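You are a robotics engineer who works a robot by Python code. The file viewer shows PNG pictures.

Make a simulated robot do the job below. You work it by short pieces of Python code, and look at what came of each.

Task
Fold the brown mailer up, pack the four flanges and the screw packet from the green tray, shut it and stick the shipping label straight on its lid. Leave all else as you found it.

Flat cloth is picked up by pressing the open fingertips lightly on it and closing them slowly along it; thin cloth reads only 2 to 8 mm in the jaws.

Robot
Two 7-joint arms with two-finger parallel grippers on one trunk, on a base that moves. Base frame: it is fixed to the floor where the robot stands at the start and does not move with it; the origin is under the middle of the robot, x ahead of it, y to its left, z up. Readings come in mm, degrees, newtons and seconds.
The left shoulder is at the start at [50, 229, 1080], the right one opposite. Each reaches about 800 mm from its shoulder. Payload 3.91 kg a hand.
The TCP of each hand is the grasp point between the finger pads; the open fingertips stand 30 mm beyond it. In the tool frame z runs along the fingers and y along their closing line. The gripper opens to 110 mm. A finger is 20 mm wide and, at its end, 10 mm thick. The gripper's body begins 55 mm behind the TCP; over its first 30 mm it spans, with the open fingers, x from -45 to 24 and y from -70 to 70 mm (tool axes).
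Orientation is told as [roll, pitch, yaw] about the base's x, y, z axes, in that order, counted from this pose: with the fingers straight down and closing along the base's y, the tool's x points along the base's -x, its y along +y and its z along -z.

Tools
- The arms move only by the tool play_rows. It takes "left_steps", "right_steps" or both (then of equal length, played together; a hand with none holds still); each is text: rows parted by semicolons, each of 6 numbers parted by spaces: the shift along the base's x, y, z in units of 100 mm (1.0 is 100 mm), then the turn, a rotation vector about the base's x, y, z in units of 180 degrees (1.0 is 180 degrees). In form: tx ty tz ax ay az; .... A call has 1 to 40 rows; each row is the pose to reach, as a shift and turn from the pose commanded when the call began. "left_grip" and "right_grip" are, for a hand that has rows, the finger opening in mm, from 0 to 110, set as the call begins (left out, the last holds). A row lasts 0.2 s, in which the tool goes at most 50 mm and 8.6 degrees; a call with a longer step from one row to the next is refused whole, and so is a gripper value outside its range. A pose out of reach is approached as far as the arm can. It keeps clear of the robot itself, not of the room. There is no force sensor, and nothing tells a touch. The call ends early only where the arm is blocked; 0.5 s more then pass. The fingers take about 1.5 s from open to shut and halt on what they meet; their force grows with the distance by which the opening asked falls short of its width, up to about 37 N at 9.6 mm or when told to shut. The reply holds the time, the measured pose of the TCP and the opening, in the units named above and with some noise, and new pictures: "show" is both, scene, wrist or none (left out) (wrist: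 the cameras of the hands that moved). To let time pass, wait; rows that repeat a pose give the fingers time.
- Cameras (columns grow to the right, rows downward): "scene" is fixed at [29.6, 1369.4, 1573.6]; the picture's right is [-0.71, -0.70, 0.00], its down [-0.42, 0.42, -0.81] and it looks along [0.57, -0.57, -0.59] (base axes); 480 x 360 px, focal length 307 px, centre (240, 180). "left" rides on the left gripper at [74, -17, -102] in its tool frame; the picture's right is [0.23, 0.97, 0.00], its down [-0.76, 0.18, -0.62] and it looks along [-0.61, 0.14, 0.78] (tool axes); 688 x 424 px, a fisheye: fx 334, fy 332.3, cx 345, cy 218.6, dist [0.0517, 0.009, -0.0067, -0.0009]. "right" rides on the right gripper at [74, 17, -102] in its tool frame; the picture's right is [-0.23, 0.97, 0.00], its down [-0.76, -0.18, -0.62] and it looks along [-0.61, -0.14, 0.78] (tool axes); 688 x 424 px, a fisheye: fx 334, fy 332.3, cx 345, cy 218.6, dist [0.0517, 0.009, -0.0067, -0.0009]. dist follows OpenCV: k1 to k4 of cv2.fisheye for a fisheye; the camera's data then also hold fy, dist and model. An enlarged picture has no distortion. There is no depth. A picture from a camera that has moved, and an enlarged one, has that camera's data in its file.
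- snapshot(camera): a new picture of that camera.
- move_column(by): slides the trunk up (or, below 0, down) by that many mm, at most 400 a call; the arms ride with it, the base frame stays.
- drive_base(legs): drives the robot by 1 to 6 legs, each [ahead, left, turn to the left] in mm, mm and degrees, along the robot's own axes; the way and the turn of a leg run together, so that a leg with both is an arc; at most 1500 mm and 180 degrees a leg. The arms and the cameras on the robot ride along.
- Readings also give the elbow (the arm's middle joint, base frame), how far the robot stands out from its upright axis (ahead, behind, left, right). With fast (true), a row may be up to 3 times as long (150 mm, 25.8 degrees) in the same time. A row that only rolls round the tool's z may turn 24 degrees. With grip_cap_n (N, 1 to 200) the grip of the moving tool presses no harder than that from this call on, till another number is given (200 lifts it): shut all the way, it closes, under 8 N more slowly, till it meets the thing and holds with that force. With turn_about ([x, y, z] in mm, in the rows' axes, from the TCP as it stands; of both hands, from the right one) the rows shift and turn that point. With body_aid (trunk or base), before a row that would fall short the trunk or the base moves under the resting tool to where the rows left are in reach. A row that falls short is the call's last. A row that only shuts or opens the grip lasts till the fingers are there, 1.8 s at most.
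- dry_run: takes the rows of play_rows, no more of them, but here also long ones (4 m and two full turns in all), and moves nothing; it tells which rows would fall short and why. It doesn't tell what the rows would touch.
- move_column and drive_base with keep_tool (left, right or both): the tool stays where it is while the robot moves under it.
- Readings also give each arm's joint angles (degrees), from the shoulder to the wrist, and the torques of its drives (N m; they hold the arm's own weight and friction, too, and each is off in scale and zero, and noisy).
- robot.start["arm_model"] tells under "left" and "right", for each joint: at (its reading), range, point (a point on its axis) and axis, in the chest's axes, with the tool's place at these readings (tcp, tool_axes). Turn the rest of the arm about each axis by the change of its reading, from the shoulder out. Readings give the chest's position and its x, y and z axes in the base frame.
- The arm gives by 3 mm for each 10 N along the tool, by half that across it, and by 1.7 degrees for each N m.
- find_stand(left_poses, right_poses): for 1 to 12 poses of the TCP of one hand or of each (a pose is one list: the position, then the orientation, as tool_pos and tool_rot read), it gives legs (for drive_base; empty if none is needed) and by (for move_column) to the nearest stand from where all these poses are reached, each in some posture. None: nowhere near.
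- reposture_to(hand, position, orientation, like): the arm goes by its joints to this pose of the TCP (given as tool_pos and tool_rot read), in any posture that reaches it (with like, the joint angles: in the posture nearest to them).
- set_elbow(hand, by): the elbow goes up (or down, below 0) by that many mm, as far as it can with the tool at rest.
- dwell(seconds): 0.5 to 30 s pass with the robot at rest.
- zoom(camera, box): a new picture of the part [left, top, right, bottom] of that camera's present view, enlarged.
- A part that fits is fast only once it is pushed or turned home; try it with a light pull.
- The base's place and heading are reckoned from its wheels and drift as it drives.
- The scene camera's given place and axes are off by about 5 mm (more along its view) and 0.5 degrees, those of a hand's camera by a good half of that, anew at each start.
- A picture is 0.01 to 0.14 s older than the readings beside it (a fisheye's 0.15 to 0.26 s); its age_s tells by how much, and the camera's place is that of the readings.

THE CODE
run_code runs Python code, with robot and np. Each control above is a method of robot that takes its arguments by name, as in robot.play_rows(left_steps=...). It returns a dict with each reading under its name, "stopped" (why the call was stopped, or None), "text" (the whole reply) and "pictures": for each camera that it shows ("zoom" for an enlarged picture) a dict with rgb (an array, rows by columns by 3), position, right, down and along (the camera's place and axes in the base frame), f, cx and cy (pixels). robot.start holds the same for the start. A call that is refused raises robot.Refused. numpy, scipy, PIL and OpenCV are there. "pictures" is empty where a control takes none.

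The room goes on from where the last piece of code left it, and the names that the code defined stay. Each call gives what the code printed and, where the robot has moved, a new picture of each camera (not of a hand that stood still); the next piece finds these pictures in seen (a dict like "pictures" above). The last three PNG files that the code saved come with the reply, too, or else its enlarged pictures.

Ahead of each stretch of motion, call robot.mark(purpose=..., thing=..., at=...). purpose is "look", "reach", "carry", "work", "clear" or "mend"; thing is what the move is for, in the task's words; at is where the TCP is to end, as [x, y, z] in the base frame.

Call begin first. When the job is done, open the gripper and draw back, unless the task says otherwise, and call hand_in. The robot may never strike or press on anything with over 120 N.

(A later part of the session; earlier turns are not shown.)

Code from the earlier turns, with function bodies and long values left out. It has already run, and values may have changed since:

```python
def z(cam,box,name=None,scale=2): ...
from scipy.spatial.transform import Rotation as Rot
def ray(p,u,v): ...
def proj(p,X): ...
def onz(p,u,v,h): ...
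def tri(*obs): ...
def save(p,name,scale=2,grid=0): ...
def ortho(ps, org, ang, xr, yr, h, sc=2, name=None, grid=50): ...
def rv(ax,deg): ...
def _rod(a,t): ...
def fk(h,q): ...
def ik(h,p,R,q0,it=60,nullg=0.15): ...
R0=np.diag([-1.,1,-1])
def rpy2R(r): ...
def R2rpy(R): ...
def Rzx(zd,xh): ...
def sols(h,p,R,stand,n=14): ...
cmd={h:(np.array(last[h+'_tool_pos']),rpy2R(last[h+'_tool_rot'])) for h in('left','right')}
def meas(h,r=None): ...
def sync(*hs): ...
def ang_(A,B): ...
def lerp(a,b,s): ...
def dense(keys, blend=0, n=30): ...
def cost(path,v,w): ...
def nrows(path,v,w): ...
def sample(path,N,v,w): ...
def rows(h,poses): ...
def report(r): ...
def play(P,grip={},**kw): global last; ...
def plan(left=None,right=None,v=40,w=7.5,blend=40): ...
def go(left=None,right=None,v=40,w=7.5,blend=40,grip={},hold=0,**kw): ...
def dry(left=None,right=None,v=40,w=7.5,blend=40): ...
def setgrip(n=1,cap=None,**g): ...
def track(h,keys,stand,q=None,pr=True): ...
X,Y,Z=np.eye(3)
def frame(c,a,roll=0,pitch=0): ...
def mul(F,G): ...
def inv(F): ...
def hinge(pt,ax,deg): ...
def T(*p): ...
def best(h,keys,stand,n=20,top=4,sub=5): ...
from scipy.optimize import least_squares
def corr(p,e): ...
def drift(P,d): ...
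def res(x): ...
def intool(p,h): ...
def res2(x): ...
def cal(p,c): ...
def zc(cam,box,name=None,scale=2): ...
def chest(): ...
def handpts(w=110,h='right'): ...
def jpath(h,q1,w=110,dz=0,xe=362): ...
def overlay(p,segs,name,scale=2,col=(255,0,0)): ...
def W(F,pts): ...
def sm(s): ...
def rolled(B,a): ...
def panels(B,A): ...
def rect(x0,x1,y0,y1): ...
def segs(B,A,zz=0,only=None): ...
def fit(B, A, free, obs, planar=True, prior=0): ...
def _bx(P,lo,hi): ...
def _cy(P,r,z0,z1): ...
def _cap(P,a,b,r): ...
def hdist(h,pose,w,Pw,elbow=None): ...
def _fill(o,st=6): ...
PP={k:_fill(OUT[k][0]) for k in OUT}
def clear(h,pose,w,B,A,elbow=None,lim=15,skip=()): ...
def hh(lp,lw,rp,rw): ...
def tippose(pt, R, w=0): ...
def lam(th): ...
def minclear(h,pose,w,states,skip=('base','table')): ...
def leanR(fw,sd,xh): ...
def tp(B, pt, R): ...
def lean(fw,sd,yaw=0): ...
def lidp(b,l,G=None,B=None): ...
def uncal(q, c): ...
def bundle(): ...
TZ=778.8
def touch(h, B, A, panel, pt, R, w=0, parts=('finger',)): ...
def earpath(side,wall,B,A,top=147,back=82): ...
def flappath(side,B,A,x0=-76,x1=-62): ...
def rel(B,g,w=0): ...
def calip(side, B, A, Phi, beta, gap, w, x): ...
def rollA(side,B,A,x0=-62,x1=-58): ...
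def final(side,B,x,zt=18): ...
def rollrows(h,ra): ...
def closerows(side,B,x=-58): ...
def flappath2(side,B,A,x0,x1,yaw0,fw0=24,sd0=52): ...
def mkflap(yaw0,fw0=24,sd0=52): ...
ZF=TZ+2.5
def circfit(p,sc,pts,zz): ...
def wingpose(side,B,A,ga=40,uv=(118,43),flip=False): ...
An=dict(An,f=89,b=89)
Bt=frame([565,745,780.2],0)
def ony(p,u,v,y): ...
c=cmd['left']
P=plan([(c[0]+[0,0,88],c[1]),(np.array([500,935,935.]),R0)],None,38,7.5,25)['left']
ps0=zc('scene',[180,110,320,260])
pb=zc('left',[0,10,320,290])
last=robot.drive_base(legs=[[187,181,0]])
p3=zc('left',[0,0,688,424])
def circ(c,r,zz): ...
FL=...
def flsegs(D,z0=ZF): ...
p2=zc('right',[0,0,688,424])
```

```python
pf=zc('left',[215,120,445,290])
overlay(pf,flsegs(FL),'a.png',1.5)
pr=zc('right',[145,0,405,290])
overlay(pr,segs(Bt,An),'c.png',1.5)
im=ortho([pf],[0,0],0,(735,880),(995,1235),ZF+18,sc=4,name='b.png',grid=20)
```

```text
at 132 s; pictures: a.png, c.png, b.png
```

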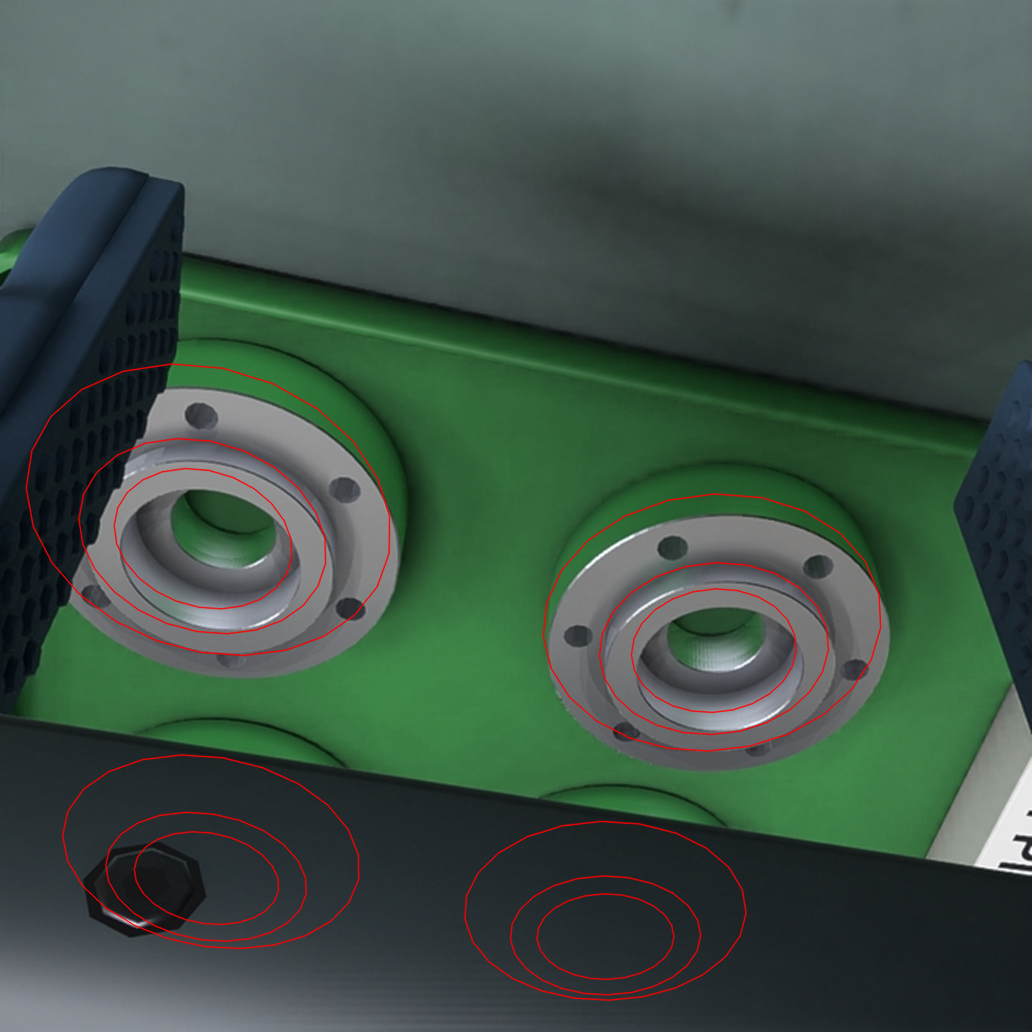

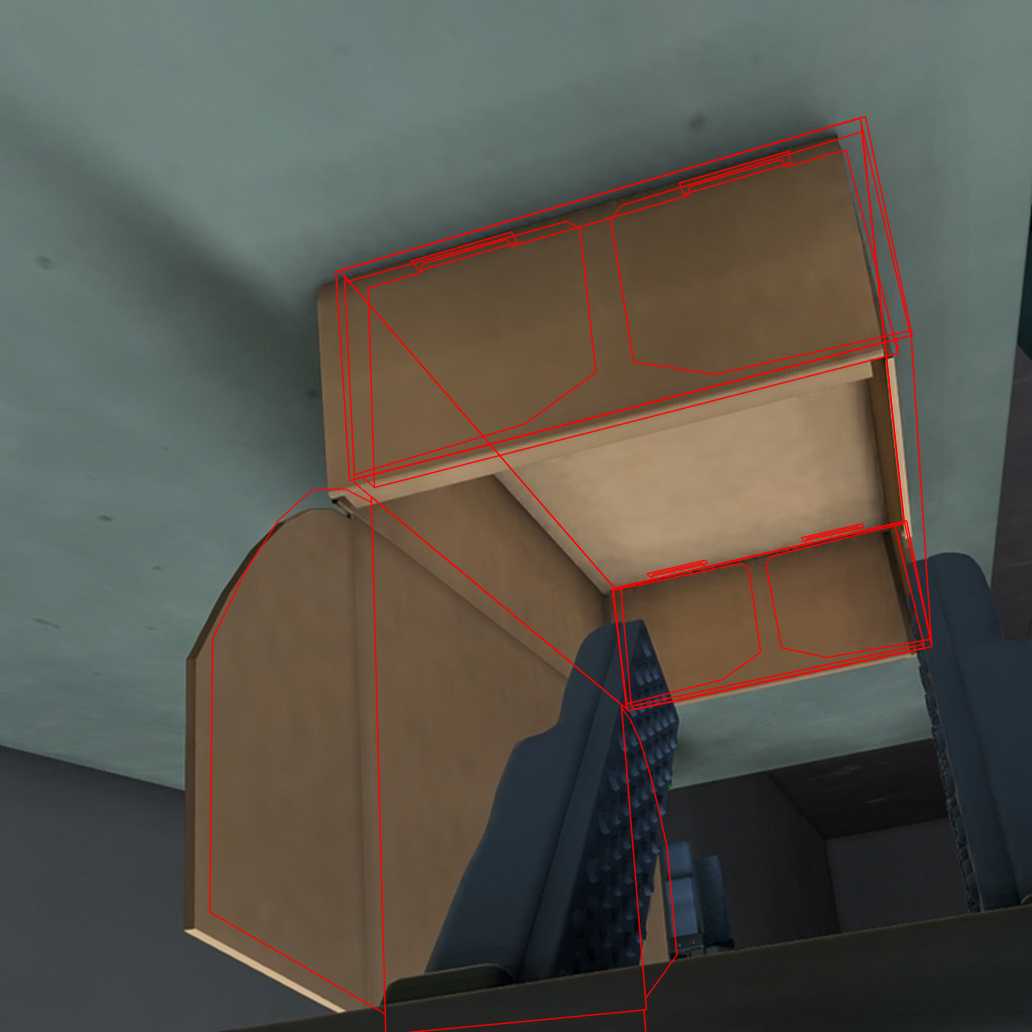

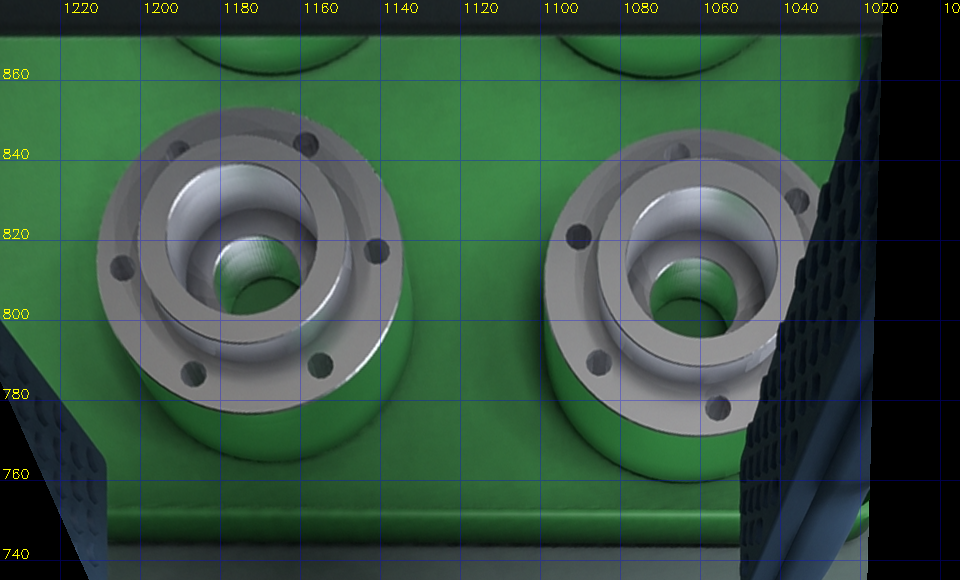

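```python
Bp,Ap=fit(Bt,An,['x','y','rz','l'],[(pr,1.5,[('sR',(91,-133.5,-1.4),(318,286)),('sR',(-91,-133.5,-1.4),(836,134)),('sR',(91,-212.5,-1.4),(329,495)),('base',(88,125.6,1.4),(608,592)),('wR',(311.5,-190.5,-1.4),(185,931)),('wR',(244,-190.5,-1.4),(187,660))]),(p3,1.3,[('sL',(91,133.5,-1.4),(212,279))])])
def flpose(c,ztip,yaw,ln):
    R=rv(Z,yaw)@lean(ln,0);return (np.array([c[0],c[1],ztip])-30*R[:,2],R)
pre=flpose([808,1168],868,-40,0)
S=sols('left',pre[0],pre[1],chest(),24)
for q,mg,el in S: print(q.round(),round(mg),el.round())
q0=np.array(last['left_joint angles'])
qt,e,mg,Ps=ik('left',pre[0]-chest(),pre[1],[70,30,-65,60,85,-80,80]);print(qt.round(),e,mg)
for s in np.linspace(0,1,11):
    p_,R_,Ps,_=fk('left',q0+(qt-q0)*s);g=(p_+chest(),R_)
    print(round(s,1),g[0].round(),clear('left',g,86,Bp,Ap,elbow=Ps[3]+chest(),lim=90))
```

```text
res [0.7 1.4 1.1 3.  2.6 1.7 6.2]
B [573.24 748.53 780.2 ] [0.   0.   0.47] {'f': 89.0, 'b': 89.0, 'l': -1.3, 'ebR': 90.0, 'efR': 90.0, 'sR': 90.0, 'rR': 90.0, 'iR': 90.0, 'ebL': 90.0, 'efL': 90.0, 'sL': 90.0, 'rL': 90.0, 'iL': 90.0}
[ 83.  42. -89.  72.  86. -85. -10.] 30 [ 540. 1302. 1113.]
[  57.  -16.   37.   72.  -43. -112.  -70.] 3 [ 557. 1036.  988.]
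[  76.   41.  -75.   72. -102.   92.  170.] 2 [ 537. 1299. 1084.]
[ 82.  42. -86.  72.  84. -87. -10.] 3.1969958101535803e-13 28.17108800098987
0.0 [ 689. 1114.  935.] {}
0.1 [ 691. 1036.  947.] {'finger-wL': 41, 'body-wL': 68}
0.2 [706. 974. 992.] {'finger-lid': 72, 'finger-tuck': 78, 'finger-wL': 31, 'body-wL': 79}
0.3 [ 745.  943. 1050.] {'finger-lid': 51, 'finger-tuck': 56, 'finger-wL': 29, 'body-wL': 73}
0.4 [ 807.  949. 1097.] {}
0.5 [ 876.  987. 1114.] {}
0.6 [ 932. 1045. 1091.] {}
0.7 [ 954. 1103. 1037.] {}
0.8 [ 936. 1147.  971.] {}
0.9 [ 882. 1168.  918.] {'finger-table': 90}
1.0 [ 808. 1168.  898.] {'finger-table': 89}
at 132 s; pictures: none, as the robot has not moved
```

```python
FL={'FL':np.array([812.9,1171.8]),'BL':np.array([915.5,1171.6]),'BR':np.array([915.2,1068.2]),'FR':np.array([807.4,1061.2])}
way=(np.array([775,1200,950.]),R0)
pre=flpose([895,1168],875,20,20)
q1=track('left',[cmd['left'],way],chest())
qt,e,mg,Ps=ik('left',pre[0]-chest(),pre[1],[70,30,-65,60,85,-80,80]);print(qt.round(),e,mg)
for s in np.linspace(0,1,11):
    p_,R_,Ps,_=fk('left',q1+(qt-q1)*s);g=(p_+chest(),R_)
    print(round(s,1),g[0].round(),clear('left',g,86,Bp,Ap,elbow=Ps[3]+chest(),lim=150))
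SL={'BL':((41,71),40,20),'BR':((41,-71),-40,20),'FL':((-39,71),-40,0),'FR':((-39,-71),-40,0)}
for k,(xy,yw,ln) in SL.items():
    g=flpose(W(Bp,[*xy,0]),789,yw+.5,ln);q,e,mg,Ps=ik('left',g[0]-chest(),g[1],qt)
    print(k,q.round(),round(e),round(mg),clear('left',g,79,Bp,Ap,elbow=Ps[3]+chest(),lim=25))
for k,yw,ln in(('BL',20,20),('BR',-40,20),('FL',-40,0),('FR',-48,0)):
    g=flpose(FL[k],789,yw,ln);q,e,mg,Ps=ik('left',g[0]-chest(),g[1],qt);print(k,q.round(),round(e),round(mg),clear('left',g,84,Bp,Ap,elbow=Ps[3]+chest(),lim=80))
```

```text
left [  91.   51.  -91.   82.  -90.   90. -149.] margin 16 err 0.0 elbow [ 508. 1338. 1142.] wrist [ 775. 1200. 1140.]
[ 78.  36. -79.  67.  64. -77.  52.] 3.988817572735204e-13 38.306767172121695
0.0 [ 775. 1200.  950.] {'finger-table': 141}
0.1 [ 802. 1123.  961.] {'finger-table': 134}
0.2 [ 833. 1062.  997.] {}
0.3 [ 870. 1030. 1045.] {}
0.4 [ 913. 1030. 1089.] {}
0.5 [ 954. 1057. 1111.] {}
0.6 [ 985. 1099. 1104.] {}
0.7 [ 998. 1141. 1066.] {}
0.8 [ 985. 1169. 1009.] {}
0.9 [ 946. 1177.  949.] {'finger-table': 144}
1.0 [ 885. 1164.  903.] {'finger-table': 93}
BL [ 71.  -4. -99.  92.  58. -99. 140.] 0 16 {'finger-base': 4, 'finger-back': 9, 'body-back': 24, 'finger-lid': 24, 'body-lid': 18, 'finger-efL': 21, 'finger-ebL': 15, 'finger-sL': 17, 'finger-rL': 22, 'body-rL': 23, 'finger-iL': 11, 'body-iL': 23, 'finger-table': 7}
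BR [ 64. -12. -93.  82.  47. -78.  57.] 0 11 {'finger-base': 4, 'cam-front': 20, 'finger-back': 8, 'body-back': 25, 'finger-lid': 24, 'body-lid': 18, 'finger-efR': 21, 'finger-ebR': 15, 'finger-sR': 17, 'finger-rR': 22, 'body-rR': 23, 'finger-iR': 11, 'body-iR': 23, 'finger-table': 7}
FL [  74.    4. -101.  106.   71.  -83.   66.] 0 27 {'finger-base': 7, 'finger-front': 7, 'body-front': 14, 'finger-efL': 11, 'body-efL': 21, 'finger-ebL': 20, 'finger-sL': 12, 'body-sL': 14, 'finger-rL': 6, 'body-rL': 13, 'finger-iL': 6, 'body-iL': 13, 'finger-table': 10}
FR [ 68. -22. -96.  74.  70. -87.  58.] 0 1 {'finger-base': 7, 'finger-front': 7, 'body-front': 14, 'finger-efR': 11, 'body-efR': 18, 'finger-sR': 12, 'body-sR': 14, 'finger-rR': 6, 'body-rR': 13, 'finger-iR': 6, 'body-iR': 13, 'finger-table': 10}
BL [ 69.  28. -75.  51.  58. -67.  46.] 0 48 {'finger-table': 7}
BR [ 68.  22. -71.  45.  75. -64. -21.] 0 43 {'finger-table': 7}
FL [ 72.  38. -83.  65.  79. -80. -13.] 0 35 {'finger-table': 10}
FR [ 73.  28. -86.  67.  78. -81.  -8.] 0 34 {'finger-table': 10}
at 132 s; pictures: none, as the robot has not moved
```

```python
robot.mark(purpose='reach',thing='back-left flange in the green tray',at=[round(float(x)) for x in flpose(FL['BL'],789,20,20)[0]])
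go(left=[way],v=42)
last=robot.reposture_to(hand='left',position=[float(x) for x in pre[0]],orientation=[float(x) for x in R2rpy(pre[1])],like=[float(x) for x in qt]);cmd['left']=pre;report(last)
pf2=zc('left',[110,0,580,300])
overlay(pf2,flsegs(FL),'a.png',1.5)
im=ortho([pf2],[0,0],0,(735,990),(995,1345),ZF+18,sc=3,name='b.png',grid=20)
```

```text
t 133.6 stopped None
  left [ 778.3 1198.9  950.2] err [ 3.3 -1.1  0.2] 0.2deg w 85.7 q [  72   48  -63   82 -104  102 -150]
  right [ 514.8  482.6 1009.6] err [ 0.1  0.1 -0.1] 0.1deg w 40.2 q [105 109 -98 114 128 -93 -81]
t 138.9 stopped None
  left [ 886.1 1163.3  902.7] err [ 0.7 -1.2 -0.5] 0.2deg w 85.7 q [ 76  35 -75  66  61 -78  51]
  right [ 514.9  482.7 1009.6] err [ 0.2  0.2 -0.1] 0.1deg w 40.2 q [105 109 -98 114 128 -93 -81]
at 139 s; pictures: scene, left, a.png, b.png
```

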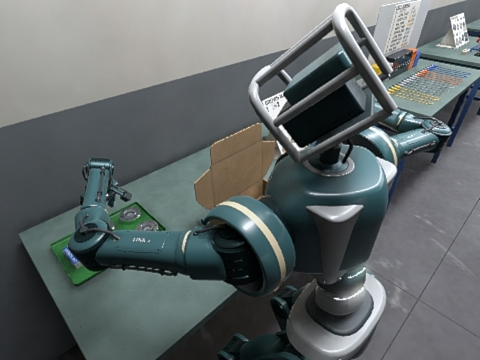

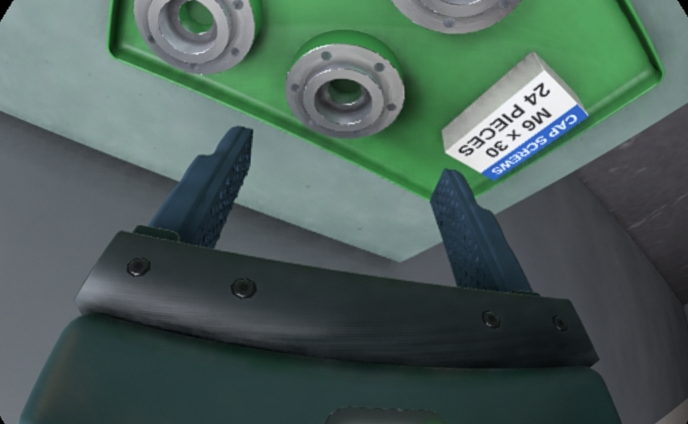

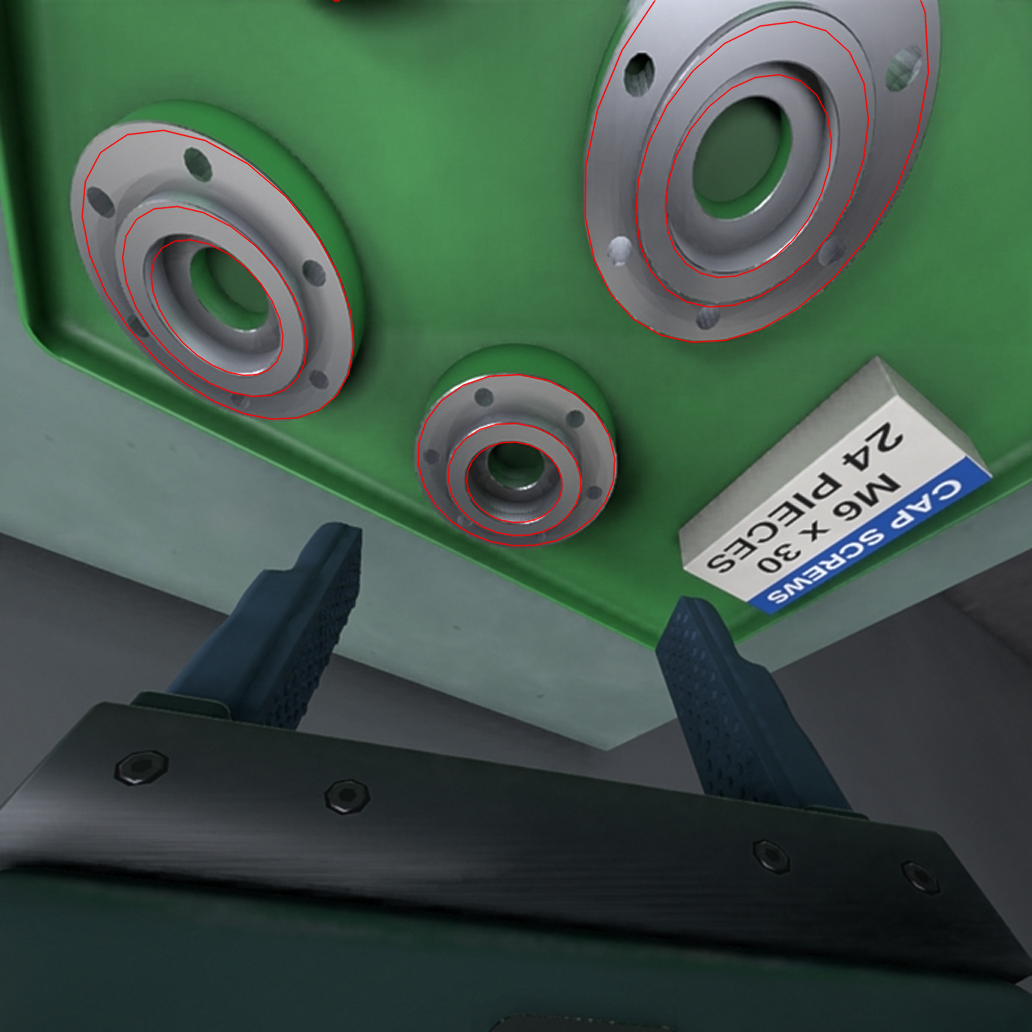

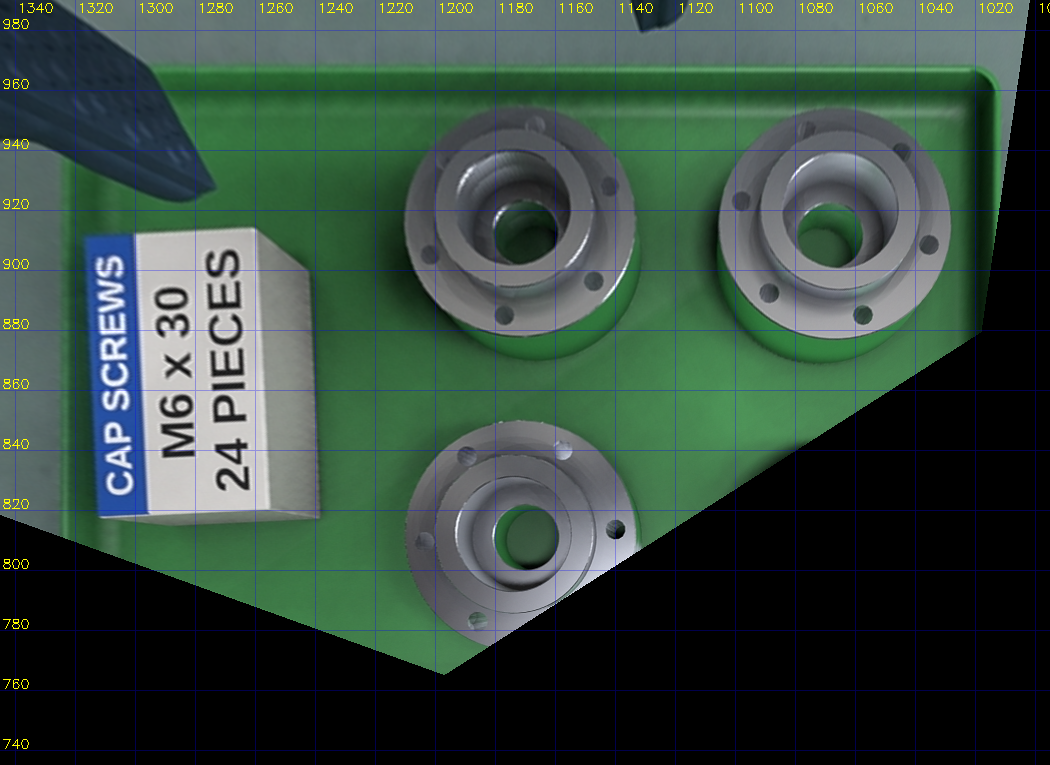

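```python
print(pf['position'],pf2['position'])
def tri2(a,sa,uva,b,sb,uvb):
    o1,d1=ray(a,uva[0]/sa,uva[1]/sa);o2,d2=ray(b,uvb[0]/sb,uvb[1]/sb)
    t=np.linalg.lstsq(np.c_[d1,-d2],o2-o1,rcond=None)[0];p1,p2_=o1+d1*t[0],o2+d2*t[1];return ((p1+p2_)/2).round(1),np.linalg.norm(p1-p2_).round(1)
for a,b in[((578,635),(639,74)),((626,732),(619,250)),((759,748),(708,317)),((854,670),(831,250)),((818,567),(903,68))]:
    print(tri2(pf,1.5,a,pf2,1.5,b))
# packet corners against the scene camera
for a,b in[((441,352),(898,393)),((233,476),(992,476)),((86,294),(772,614)),((288,180),(683,567)),((463,408),(877,356))]:
    print([onz(pf2,b[0]/1.5,b[1]/1.5,zz).round(1) for zz in(804,808,785)])
print('table corner',onz(pf2,608/1.5,750/1.5,TZ))
for zz in(801,803,805):
    print(zz,circfit(pf2,1.5,[(70,200),(85,140),(125,121),(200,135),(290,205),(340,290),(353,360),(320,412),(275,420),(200,390),(120,310)],zz),circfit(pf2,1.5,[(416,455),(450,393),(510,374),(590,405),(617,465),(590,525),(520,546),(445,517)],zz))
```

```text
[ 616.19 1096.81 1037.52] [ 795.62 1113.33  974.92]
(array([ 813. , 1139.5,  803.9]), np.float64(0.8))
(array([ 838.7, 1156.5,  804.7]), np.float64(1.1))
(array([ 836.9, 1188. ,  804.3]), np.float64(1.5))
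(array([ 809.3, 1201.7,  803.5]), np.float64(1.4))
(array([ 783.2, 1184.4,  803.8]), np.float64(1.1))
[array([ 819.3, 1251.1,  804. ]), array([ 818.7, 1247.9,  808. ]), array([ 821.9, 1266.4,  785. ])]
[array([ 816.9, 1305.9,  804. ]), array([ 816.4, 1301.4,  808. ]), array([ 819.3, 1327.3,  785. ])]
[array([ 907.5, 1311.6,  804. ]), array([ 904.9, 1307. ,  808. ]), array([ 919.9, 1333.6,  785. ])]
[array([ 910.2, 1255.3,  804. ]), array([ 907.6, 1252. ,  808. ]), array([ 923. , 1271.1,  785. ])]
[array([ 816.9, 1235.3,  804. ]), array([ 816.4, 1232.5,  808. ]), array([ 819.2, 1248.9,  785. ])]
table corner [1116.43 1388.35  778.8 ]
801 (array([ 913.5, 1067.7,   37.6]), np.float64(2.2)) (array([ 914.5, 1171.6,   37.7]), np.float64(0.7))
803 (array([ 912.2, 1068.3,   37.1]), np.float64(2.2)) (array([ 913.1, 1170.9,   37.2]), np.float64(0.7))
805 (array([ 910.8, 1068.8,   36.7]), np.float64(2.2)) (array([ 911.7, 1170.2,   36.8]), np.float64(0.7))
at 139 s; pictures: none, as the robot has not moved
```

```python
FL={'FL':np.array([811.0,1170.6]),'BL':np.array([912.5,1170.5]),'BR':np.array([911.6,1068.4]),'FR':np.array([805.3,1060.3])}
ZT=792.5;ZP=787.6
def flp(c,ztip,yaw,ln):
    d=rv(Z,yaw)@[1,0,0];return flpose(np.array(c[:2],float)+d[:2]*ln*0.1,ztip,yaw,ln)
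def loadclear(g,ln,B,A):
    t=g[0]+30*g[1][:,2];d=g[1][:,2].copy();d[2]=0;c=t-d/max(np.linalg.norm(d),1e-6)*ln*.1;F=panels(B,A);m=(999,'')
    for k in PP:
        if k=='base':continue
        Pw=W(F[k],PP[k]);dr=np.maximum(np.linalg.norm(Pw[:,:2]-c[:2],axis=1)-37.5,0);dz=np.maximum(np.maximum(c[2]-7-Pw[:,2],Pw[:,2]-c[2]-18),0)
        m=min(m,(round(float(np.hypot(dr,dz).min()-1.4)),k))
    return m
def check(P,w,ln,B,A,load=True,q=None,every=1):
    q=np.array(last['left_joint angles']) if q is None else q
    for i,g in enumerate(P):
        q,e,mg,Ps=ik('left',g[0]-chest(),g[1],q,it=16,nullg=.1)
        c=clear('left',g,w,B,A,elbow=Ps[3]+chest(),lim=30,skip=('table','base'));c=min([(v,k) for k,v in c.items()] or [(99,'')])
        if i%every==0 or i==len(P)-1: print(i,(g[0]+30*g[1][:,2]).round(),c,loadclear(g,ln,B,A) if load else '','mg',round(mg),'e',round(e),'hh',hh(g,w,cmd['right'],40))
def planfrom(start,keys,v,w,blend):
    c0=cmd['left'];cmd['left']=start;P=plan(keys,None,v,w,blend)['left'];cmd['left']=c0;return P
g=flp(FL['BL'],ZT,20,20)
sl=W(Bp,[41,71,0])
keys=[flp(FL['BL']-[8,2],850,20,20),flp([730,1095],895,22,20),flp([570,1020],902,30,20),flp([570,860],900,40,20),flp(sl[:2]-[12,0],888,40.5,20)]
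Pc=planfrom(g,keys,44,7.5,70);check(Pc,75,20,Bp,Ap)
print(robot.dry_run(left_steps=rows('left',[g]+Pc+[flp(sl,ZP,40.5,20)]))['text'][:300])
```

```text
0 [ 911. 1170.  811.] (99, '') (314, 'wL') mg 45 e 0 hh 637
1 [ 894. 1164.  841.] (99, '') (289, 'wL') mg 40 e 0 hh 621
2 [ 860. 1150.  861.] (99, '') (252, 'wL') mg 35 e 0 hh 595
3 [ 823. 1134.  872.] (99, '') (214, 'wL') mg 32 e 0 hh 568
4 [ 785. 1118.  881.] (99, '') (178, 'wL') mg 29 e 0 hh 542
5 [ 747. 1102.  889.] (99, '') (144, 'wL') mg 25 e 0 hh 517
6 [ 709. 1085.  895.] (99, '') (113, 'wL') mg 22 e 0 hh 493
7 [ 671. 1067.  898.] (99, '') (90, 'wL') mg 19 e 0 hh 470
8 [ 633. 1050.  899.] (99, '') (77, 'wL') mg 13 e 0 hh 448
9 [ 599. 1026.  901.] (99, '') (72, 'wL') mg 9 e 0 hh 420
10 [578. 990. 901.] (99, '') (65, 'wL') mg 9 e 0 hh 380
11 [572. 949. 901.] (99, '') (44, 'rL') mg 14 e 0 hh 335
12 [572. 908. 900.] (99, '') (33, 'iL') mg 18 e 0 hh 289
13 [577. 866. 898.] (99, '') (31, 'iL') mg 20 e 0 hh 244
14 [592. 836. 892.] (30, 'finger-iL') (25, 'iL') mg 19 e 0 hh 212
15 [603. 821. 888.] (23, 'finger-lid') (24, 'lid') mg 17 e 0 hh 197
every row is in reach
at 139 s; pictures: scene
```

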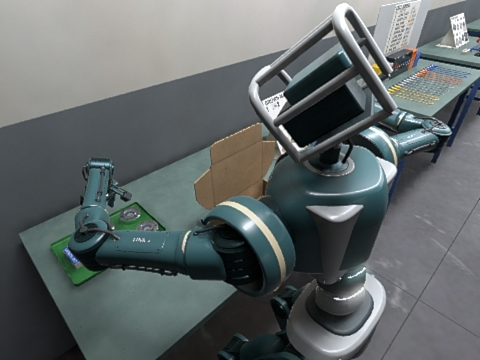

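```python
go(left=[flp(FL['BL']-[2,1],825,20,20),g],v=26,blend=15)
setgrip(n=1,left=0)
print(last['left_width'],last['left_joint torques'])
if 71<last['left_width']<77:
    robot.mark(purpose='carry',thing='first flange, into the mailer',at=[round(float(x)) for x in flp(sl,ZP,40.5,20)[0]])
    play({'left':Pc})
    print(last['left_joint torques'])
    p3=zc('left',[60,0,630,300]);overlay(p3,segs(Bp,Ap),'a.png',1.5)
    pr=zc('right',[145,0,405,290]);overlay(pr,segs(Bp,Ap),'c.png',1.3)
```

```text
t 140.4 stopped None
  left [ 904.8 1168.   821.1] err [0.1 0.3 0.4] 0.3deg w 85.7 q [ 69  28 -76  52  59 -68  46]
  right [ 514.9  482.6 1009.6] err [ 0.2  0.1 -0.1] 0.1deg w 40.2 q [105 109 -98 114 128 -93 -81]
t 141.5 stopped None
  left [ 904.7 1167.8  820.9] err [-0.   0.1  0.2] 0.4deg w 75.2 q [ 69  28 -76  52  58 -68  46]
  right [ 514.9  482.6 1009.6] err [ 0.2  0.1 -0.1] 0.1deg w 40.2 q [105 109 -98 114 128 -93 -81]
75.2 [15.26, 0.9, 4.56, 0.04, -0.11, 0.24, -0.09]
t 145.2 stopped None
  left [597.8 815.9 919.3] err [2.4 1.4 3.1] 0.2deg w 75.2 q [ 90  -5 -97 100  77 -99 145]
  right [ 515.   482.7 1009.5] err [ 0.3  0.2 -0.2] 0.1deg w 40.2 q [104 109 -97 114 128 -93 -80]
[11.15, -0.19, 6.72, -1.2, -0.26, -0.21, -0.08]
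at 145 s; pictures: scene, left, a.png, c.png
```

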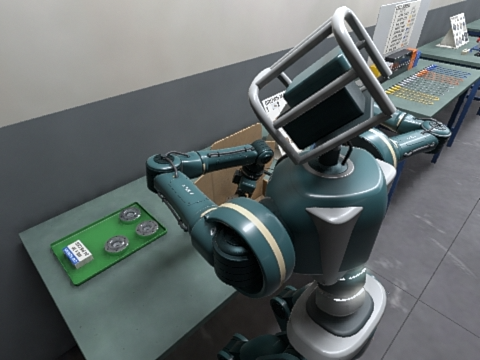

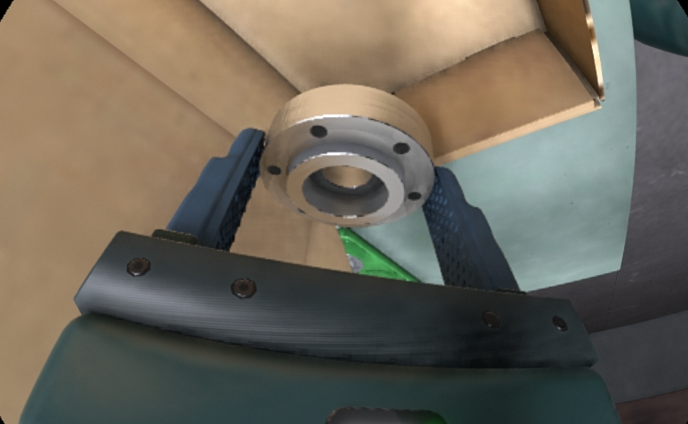

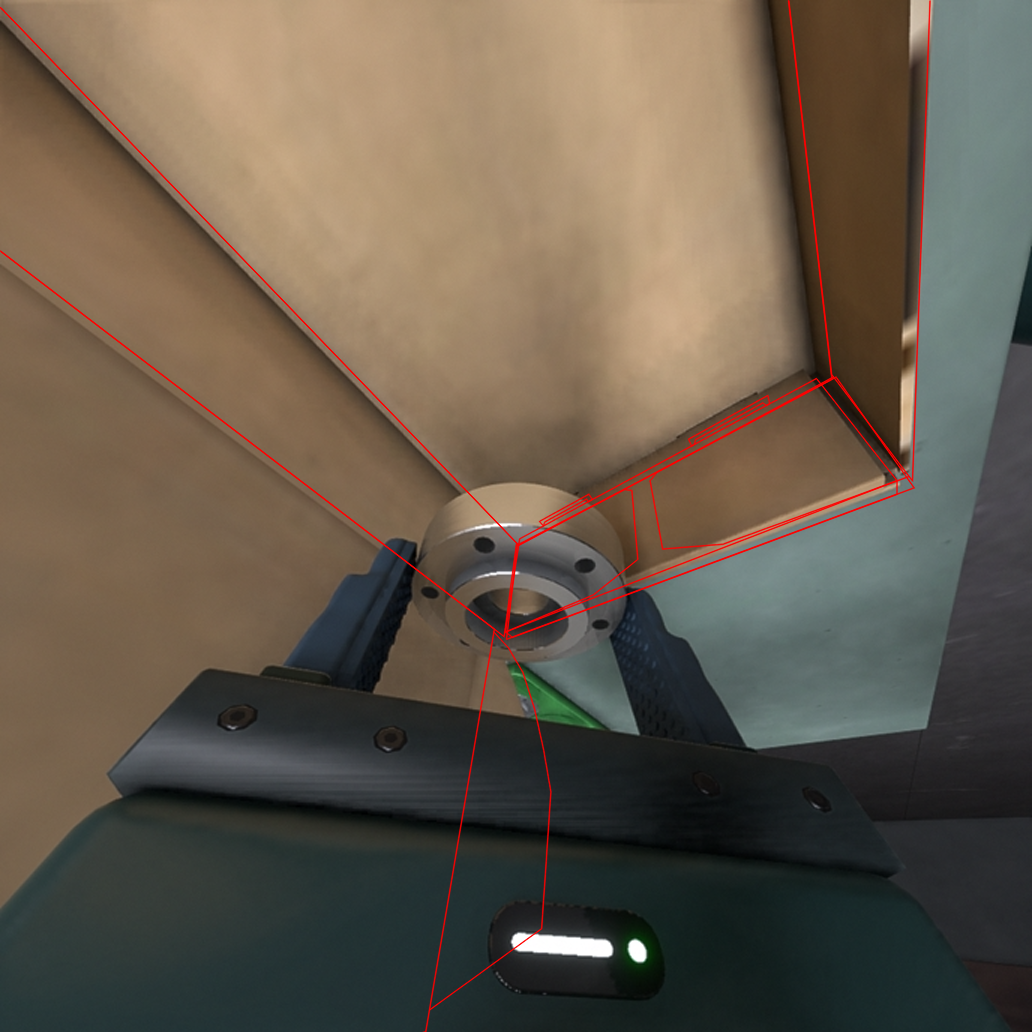

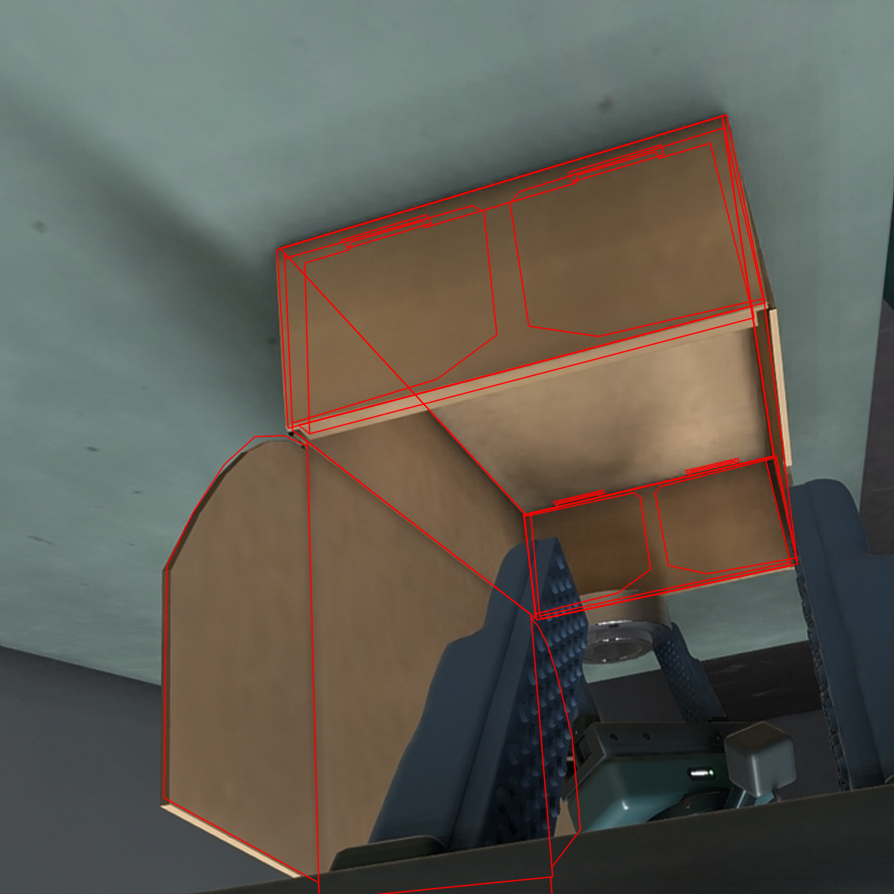

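```python
def linefit(B,A,obs,free=('x','y','rz')):
    # obs: (pic, scale, panel, p0, p1, (u,v)); pixel lies on the line p0-p1
    def mk(x):
        d=dict(zip(free,x));g=lambda k:d.get(k,0);A2=dict(A)
        for k in free:
            if k not in('x','y','z','rz'):A2[k]=A.get(k,0)+d[k]
        return (B[0]+[g('x'),g('y'),g('z')],rv(Z,g('rz'))@B[1]),A2
    def rs(x):
        F=panels(*mk(x));r=[]
        for p,sc,k,a,b,uv in obs:
            o,d=ray(p,uv[0]/sc,uv[1]/sc);a=W(F[k],a);b=W(F[k],b);n=np.cross(d,b-a);r.append((a-o)@n/np.linalg.norm(n))
        return np.r_[r,x*.02]
    s=least_squares(rs,np.zeros(len(free)));B2,A2=mk(s.x)
    print('res',s.fun[:-len(free)].round(1),'B',B2[0].round(1),round(Rot.from_matrix(B2[1]).as_euler('xyz',degrees=True)[2],2),{k:round(A2[k],1) for k in free if k in A2});return B2,A2
Lf=('base',(-80,125.6,1.4),(80,125.6,1.4));Bk=('base',(88.1,-100,1.4),(88.1,100,1.4));Fr=('base',(-88.1,-100,1.4),(-88.1,100,1.4));Rf=('base',(-80,-125.6,1.4),(80,-125.6,1.4))
Lo=('base',(-80,134.9,79.5),(80,134.9,79.5))
pz=zc('left',[300,0,620,200]);overlay(pz,segs(Bp,Ap),'a.png',1.5)
t=meas('left');tc=t[0]+30*t[1][:,2]
print('tips',tc)
for dz in(9,11.5,14):print(dz,circfit(p3,1.5,[(412,590),(425,548),(470,527),(530,526),(590,550),(622,590),(620,630),(580,657),(520,661),(450,640)],tc[2]+dz))
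```

```text
tips [605.68 822.63 891.15]
9 (array([605. , 823.4,  38.8]), np.float64(1.9))
11.5 (array([602.9, 820.9,  37.8]), np.float64(1.9))
14 (array([600.8, 818.5,  36.7]), np.float64(1.8))
at 145 s; pictures: a.png
```

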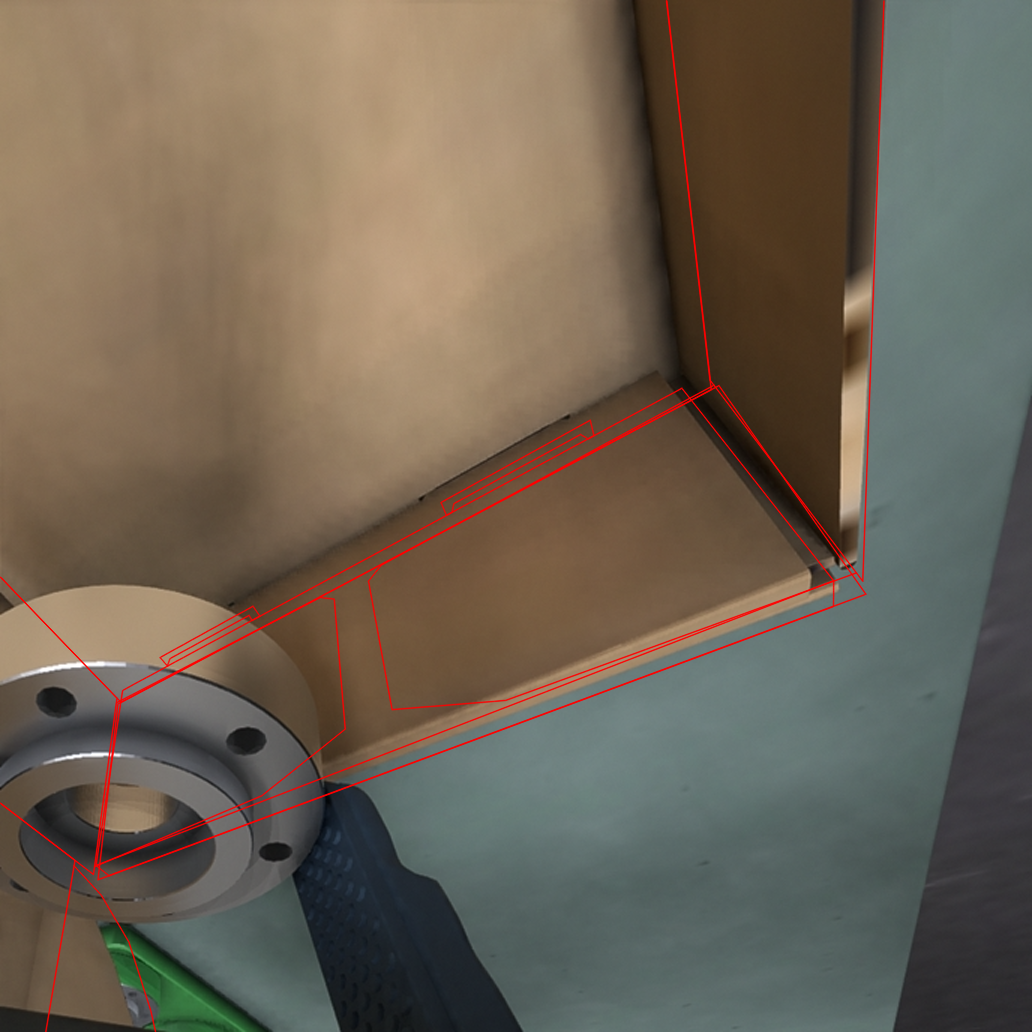

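```python
B2,A2=linefit(Bp,Ap,[(pz,1.5,*Lf,(657,372)),(pz,1.5,*Lf,(421,494)),(pz,1.5,*Lf,(232,602)),(pz,1.5,*Fr,(633,10)),(pz,1.5,*Fr,(676,360)),
 (p3,1.5,*Bk,(100,120)),(p3,1.5,*Bk,(420,459)),(pz,1.5,*Lo,(828,588)),(pz,1.5,*Lo,(345,782)),(pz,1.5,'base',(-86.5,125.6,0),(-86.5,125.6,79),(810,571))])
B3,A3=linefit(Bp,Ap,[(pz,1.5,*Lf,(657,372)),(pz,1.5,*Lf,(421,494)),(pz,1.5,*Lf,(232,602)),(pz,1.5,*Fr,(633,10)),(pz,1.5,*Fr,(676,360)),
 (p3,1.5,*Bk,(100,120)),(p3,1.5,*Bk,(420,459)),(pz,1.5,*Lo,(828,588)),(pz,1.5,*Lo,(345,782)),(pz,1.5,'base',(-86.5,125.6,0),(-86.5,125.6,79),(810,571))],('x','y','z','rz'))
overlay(p3,segs(B2,Ap),'a.png',1.5)
print(last['left_tool_pos'],last['left_tool_rot'],R2rpy(cmd['left'][1]),cmd['left'][0],chest())
```

```text
res [ 1.1 -0.9 -0.4  0.9  0.2  0.7 -3.  -0.9  1.5  0.8] B [577.5 742.5 780.2] 0.22 {}
res [ 1.  -0.5  0.5 -0.1 -0.1  1.  -1.4 -2.   1.   0.5] B [576.5 739.5 783.6] -0.39 {}
[597.8, 815.9, 919.3] [0.0, -20.2, 40.5] [  0.  -20.   40.5] [595.38 814.5  916.19] [ 246.4  882.2 1137.2]
at 145 s; pictures: a.png
```

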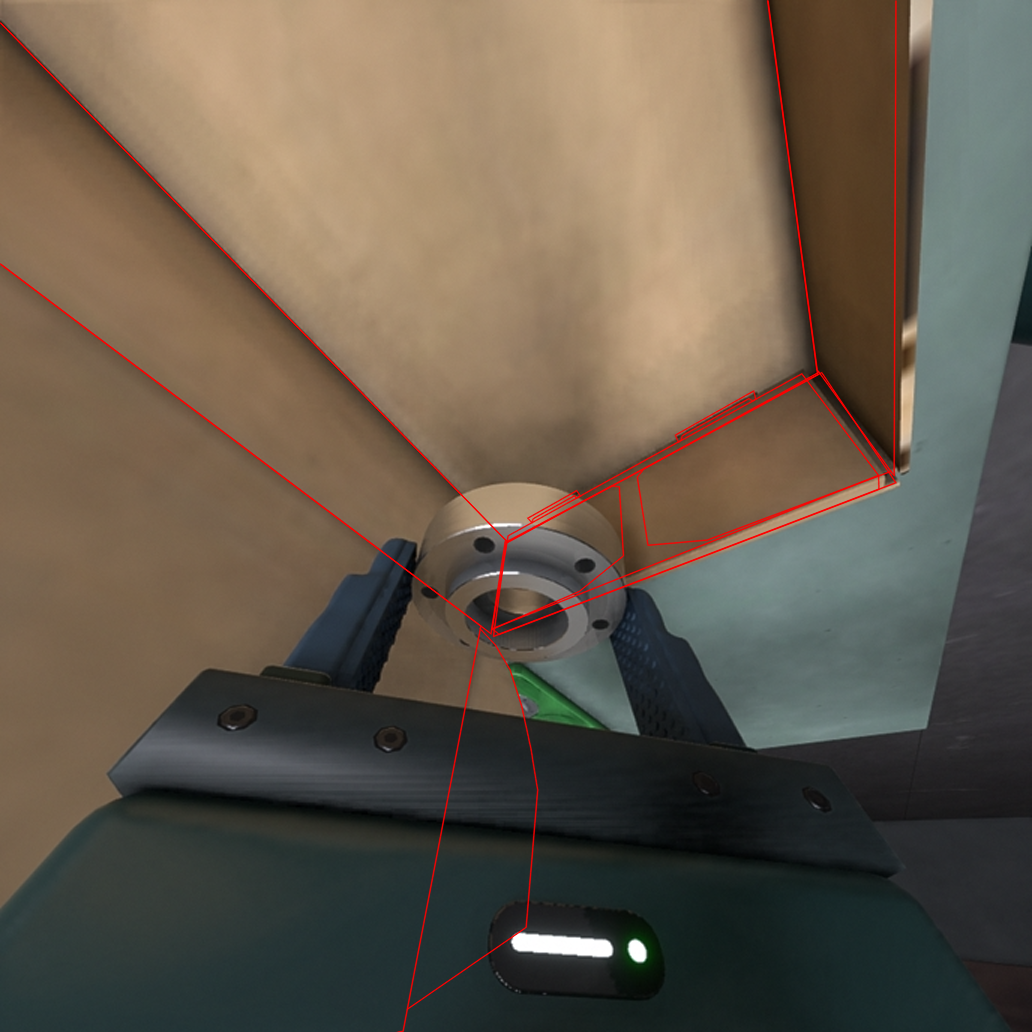

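```python
Bq=frame([576.5,742,780.2],0.1);Ap=dict(Ap,f=87)
sl=W(Bq,[40,71,0]);ZP=788.5
gp=flp(sl,ZP,40.3,20)
P=plan([flp(sl[:2]-[3,1],855,40.3,20),gp],None,24,7.5,20)['left'];check(P,75,20,Bq,Ap)
play({'left':P})
print(meas('left')[0]+30*meas('left')[1][:,2])
```

```text
0 [606. 819. 879.] (22, 'finger-iL') (17, 'iL') mg 17 e 0 hh 195
1 [612. 815. 861.] (11, 'finger-iL') (16, 'iL') mg 16 e 0 hh 192
2 [616. 814. 839.] (12, 'finger-iL') (14, 'back') mg 16 e 0 hh 194
3 [617. 814. 817.] (11, 'finger-back') (12, 'back') mg 16 e 0 hh 200
4 [617. 814. 798.] (10, 'finger-back') (11, 'back') mg 16 e 0 hh 204
5 [618. 814. 788.] (9, 'finger-back') (11, 'back') mg 16 e 0 hh 203
t 146.9 stopped None
  left [611.1 807.6 819.1] err [ 1.  -0.1  2.4] 0.2deg w 75.2 q [  81   -8 -107   91   68  -90  143]
  right [ 514.9  482.7 1009.7] err [0.2 0.2 0. ] 0.1deg w 40.2 q [104 109 -97 114 128 -94 -80]
[618.99 814.31 790.95]
at 147 s; pictures: scene, left
```

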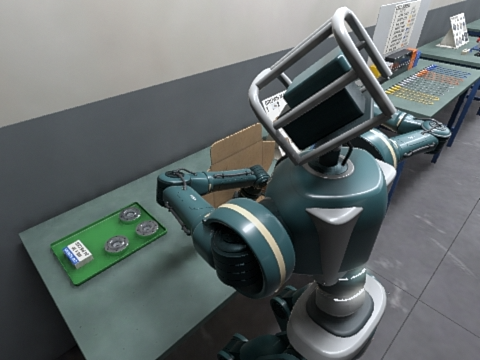

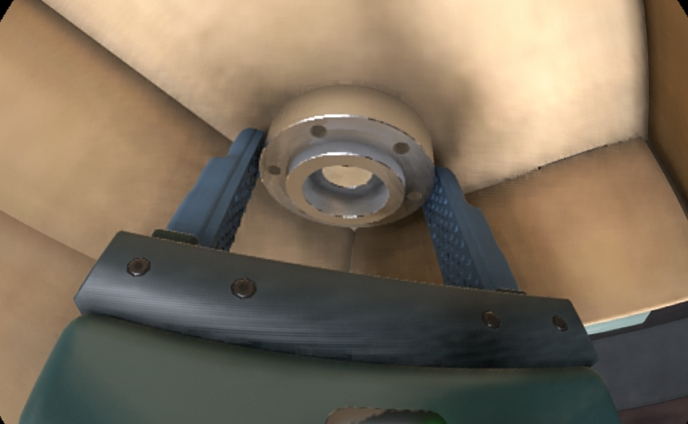

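```python
p3=zc('left',[60,0,630,300]);overlay(p3,segs(Bq,Ap),'a.png',1.5)
pz=zc('left',[240,60,460,250],'b.png',1)
print(last['left_joint torques'])
```

```text
[10.33, -2.22, 4.85, -0.51, -0.07, 0.12, -0.03]
at 147 s; pictures: a.png, b.png
```

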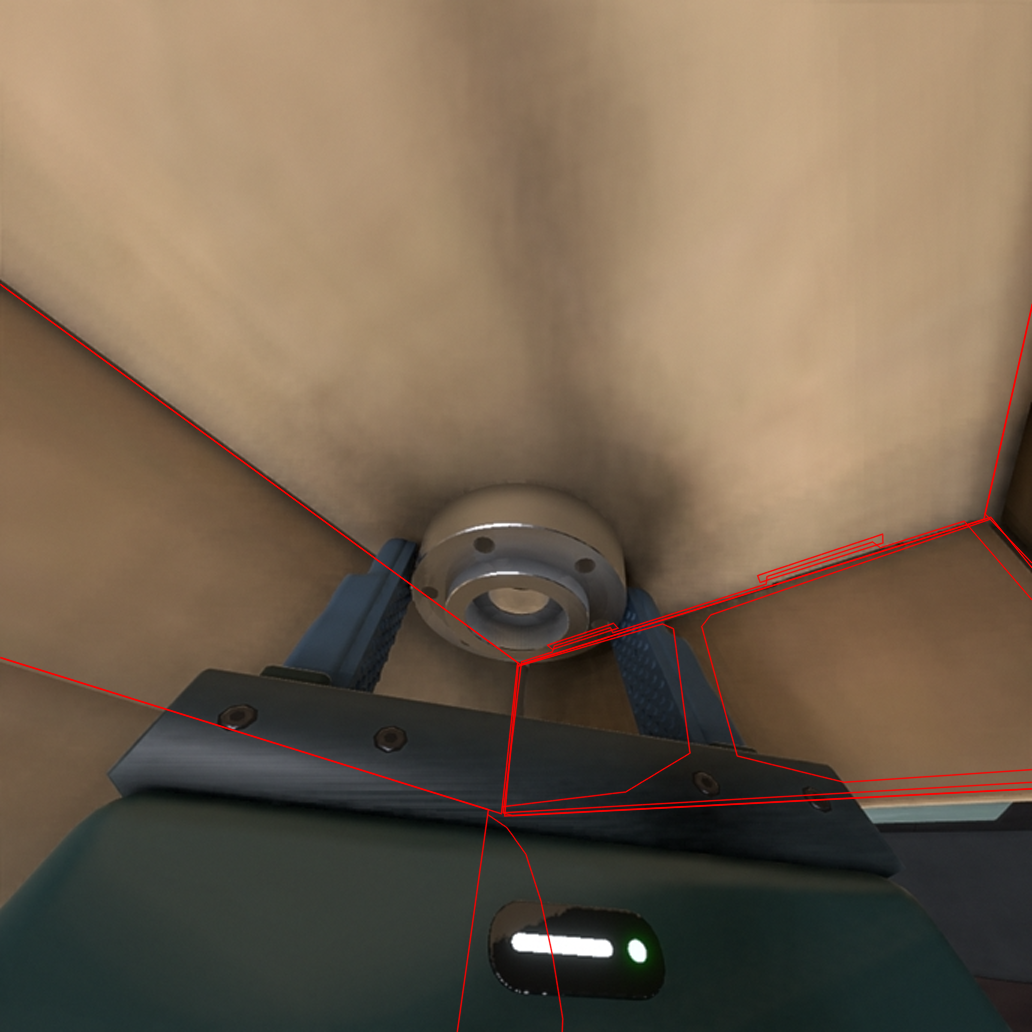

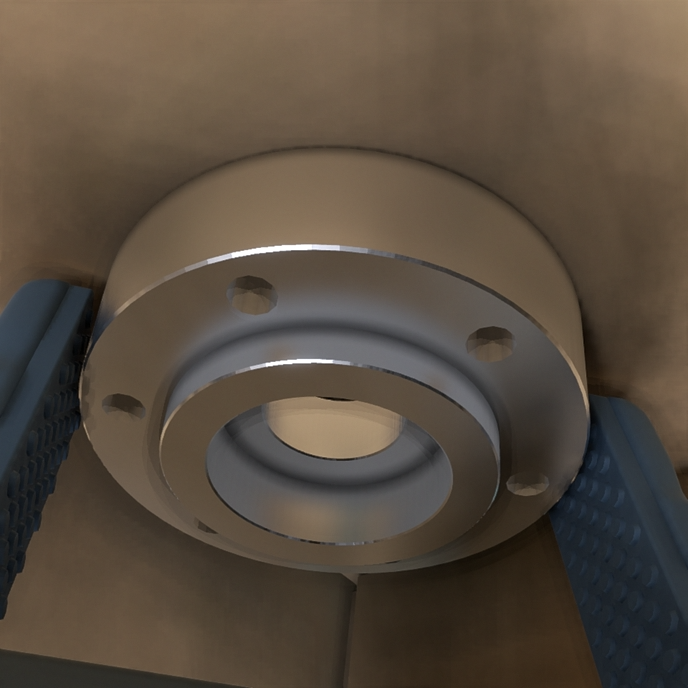

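```python
def plan_out(sl,yw0,ln0,key,yw,ln,zt=ZT):
    c=FL[key];mid=lambda s:(yw0+(yw-yw0)*s,ln0+(ln-ln0)*s)
    keys=[flp(sl[:2]-[2 if ln0 else 0,0],870,yw0,ln0)]
    if sl[1]<780: keys+=[flp([560,800],902,*mid(.2))]
    else: keys+=[flp([min(sl[0],575),870],900,*mid(.15))]
    keys+=[flp([575,1015],900,*mid(.45)),flp([720,max(1085,c[1]-50)],880,*mid(.8)),flp(c-[3,0],842,yw,ln)]
    P=plan(keys,None,46,7.5,50)['left'];g=flp(c,zt,yw,ln)
    # blend into a slower last descent
    D=dense([cmd['left']]+keys+[g],45);cst=cost(D,46,7.5)
    return D,g
def timed(D,vfun,w=7.5):
    # rows along the dense path D with a place-dependent speed (mm a row)
    c=[0]
    for a,b in zip(D,D[1:]): c.append(c[-1]+max(np.linalg.norm(b[0]-a[0])/vfun(b),ang_(a[1],b[1])/w,1e-9))
    c=np.array(c);N=int(np.ceil(c[-1]+.8));vel=np.ones(N);vel[0]=.6;vel[-1]=.55;out=[]
    for x in np.cumsum(vel)/vel.sum()*c[-1]:
        i=int(np.clip(np.searchsorted(c,x)-1,0,len(D)-2));out.append(lerp(D[i],D[i+1],np.clip((x-c[i])/(c[i+1]-c[i]),0,1)))
    return out
vz=lambda g:np.interp(g[0][2],[820,905],[20,46])
D,g=plan_out(sl,40.3,20,'BR',-35,20);Po=timed(D,vz);check(Po,84,20,Bq,Ap,load=False)
print(robot.dry_run(left_steps=rows('left',Po))['text'][:300])
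```

```text
0 [618. 814. 800.] (7, 'finger-back')  mg 16 e 0 hh 205
1 [617. 814. 826.] (8, 'finger-back')  mg 17 e 0 hh 198
2 [613. 819. 858.] (3, 'finger-iL')  mg 18 e 0 hh 198
3 [596. 844. 886.] (22, 'finger-iL')  mg 19 e 0 hh 229
4 [580. 881. 898.] (99, '')  mg 22 e 0 hh 278
5 [577. 923. 900.] (99, '')  mg 16 e 0 hh 333
6 [577. 966. 900.] (99, '')  mg 8 e 0 hh 385
7 [ 585. 1005.  899.] (99, '')  mg 4 e 0 hh 431
8 [ 612. 1032.  895.] (99, '')  mg 6 e 0 hh 465
9 [ 651. 1050.  890.] (99, '')  mg 12 e 0 hh 492
10 [ 689. 1068.  885.] (99, '')  mg 20 e 0 hh 520
11 [ 730. 1080.  878.] (99, '')  mg 30 e 0 hh 543
12 [ 771. 1080.  870.] (99, '')  mg 41 e 0 hh 558
13 [ 811. 1076.  862.] (99, '')  mg 51 e 0 hh 570
14 [ 848. 1073.  855.] (99, '')  mg 52 e 0 hh 584
15 [ 882. 1070.  847.] (99, '')  mg 52 e 0 hh 599
16 [ 909. 1067.  829.] (99, '')  mg 50 e 0 hh 611
17 [ 913. 1067.  804.] (99, '')  mg 48 e 0 hh 615
18 [ 913. 1067.  792.] (99, '')  mg 47 e 0 hh 616
every row is in reach
at 147 s; pictures: scene
```

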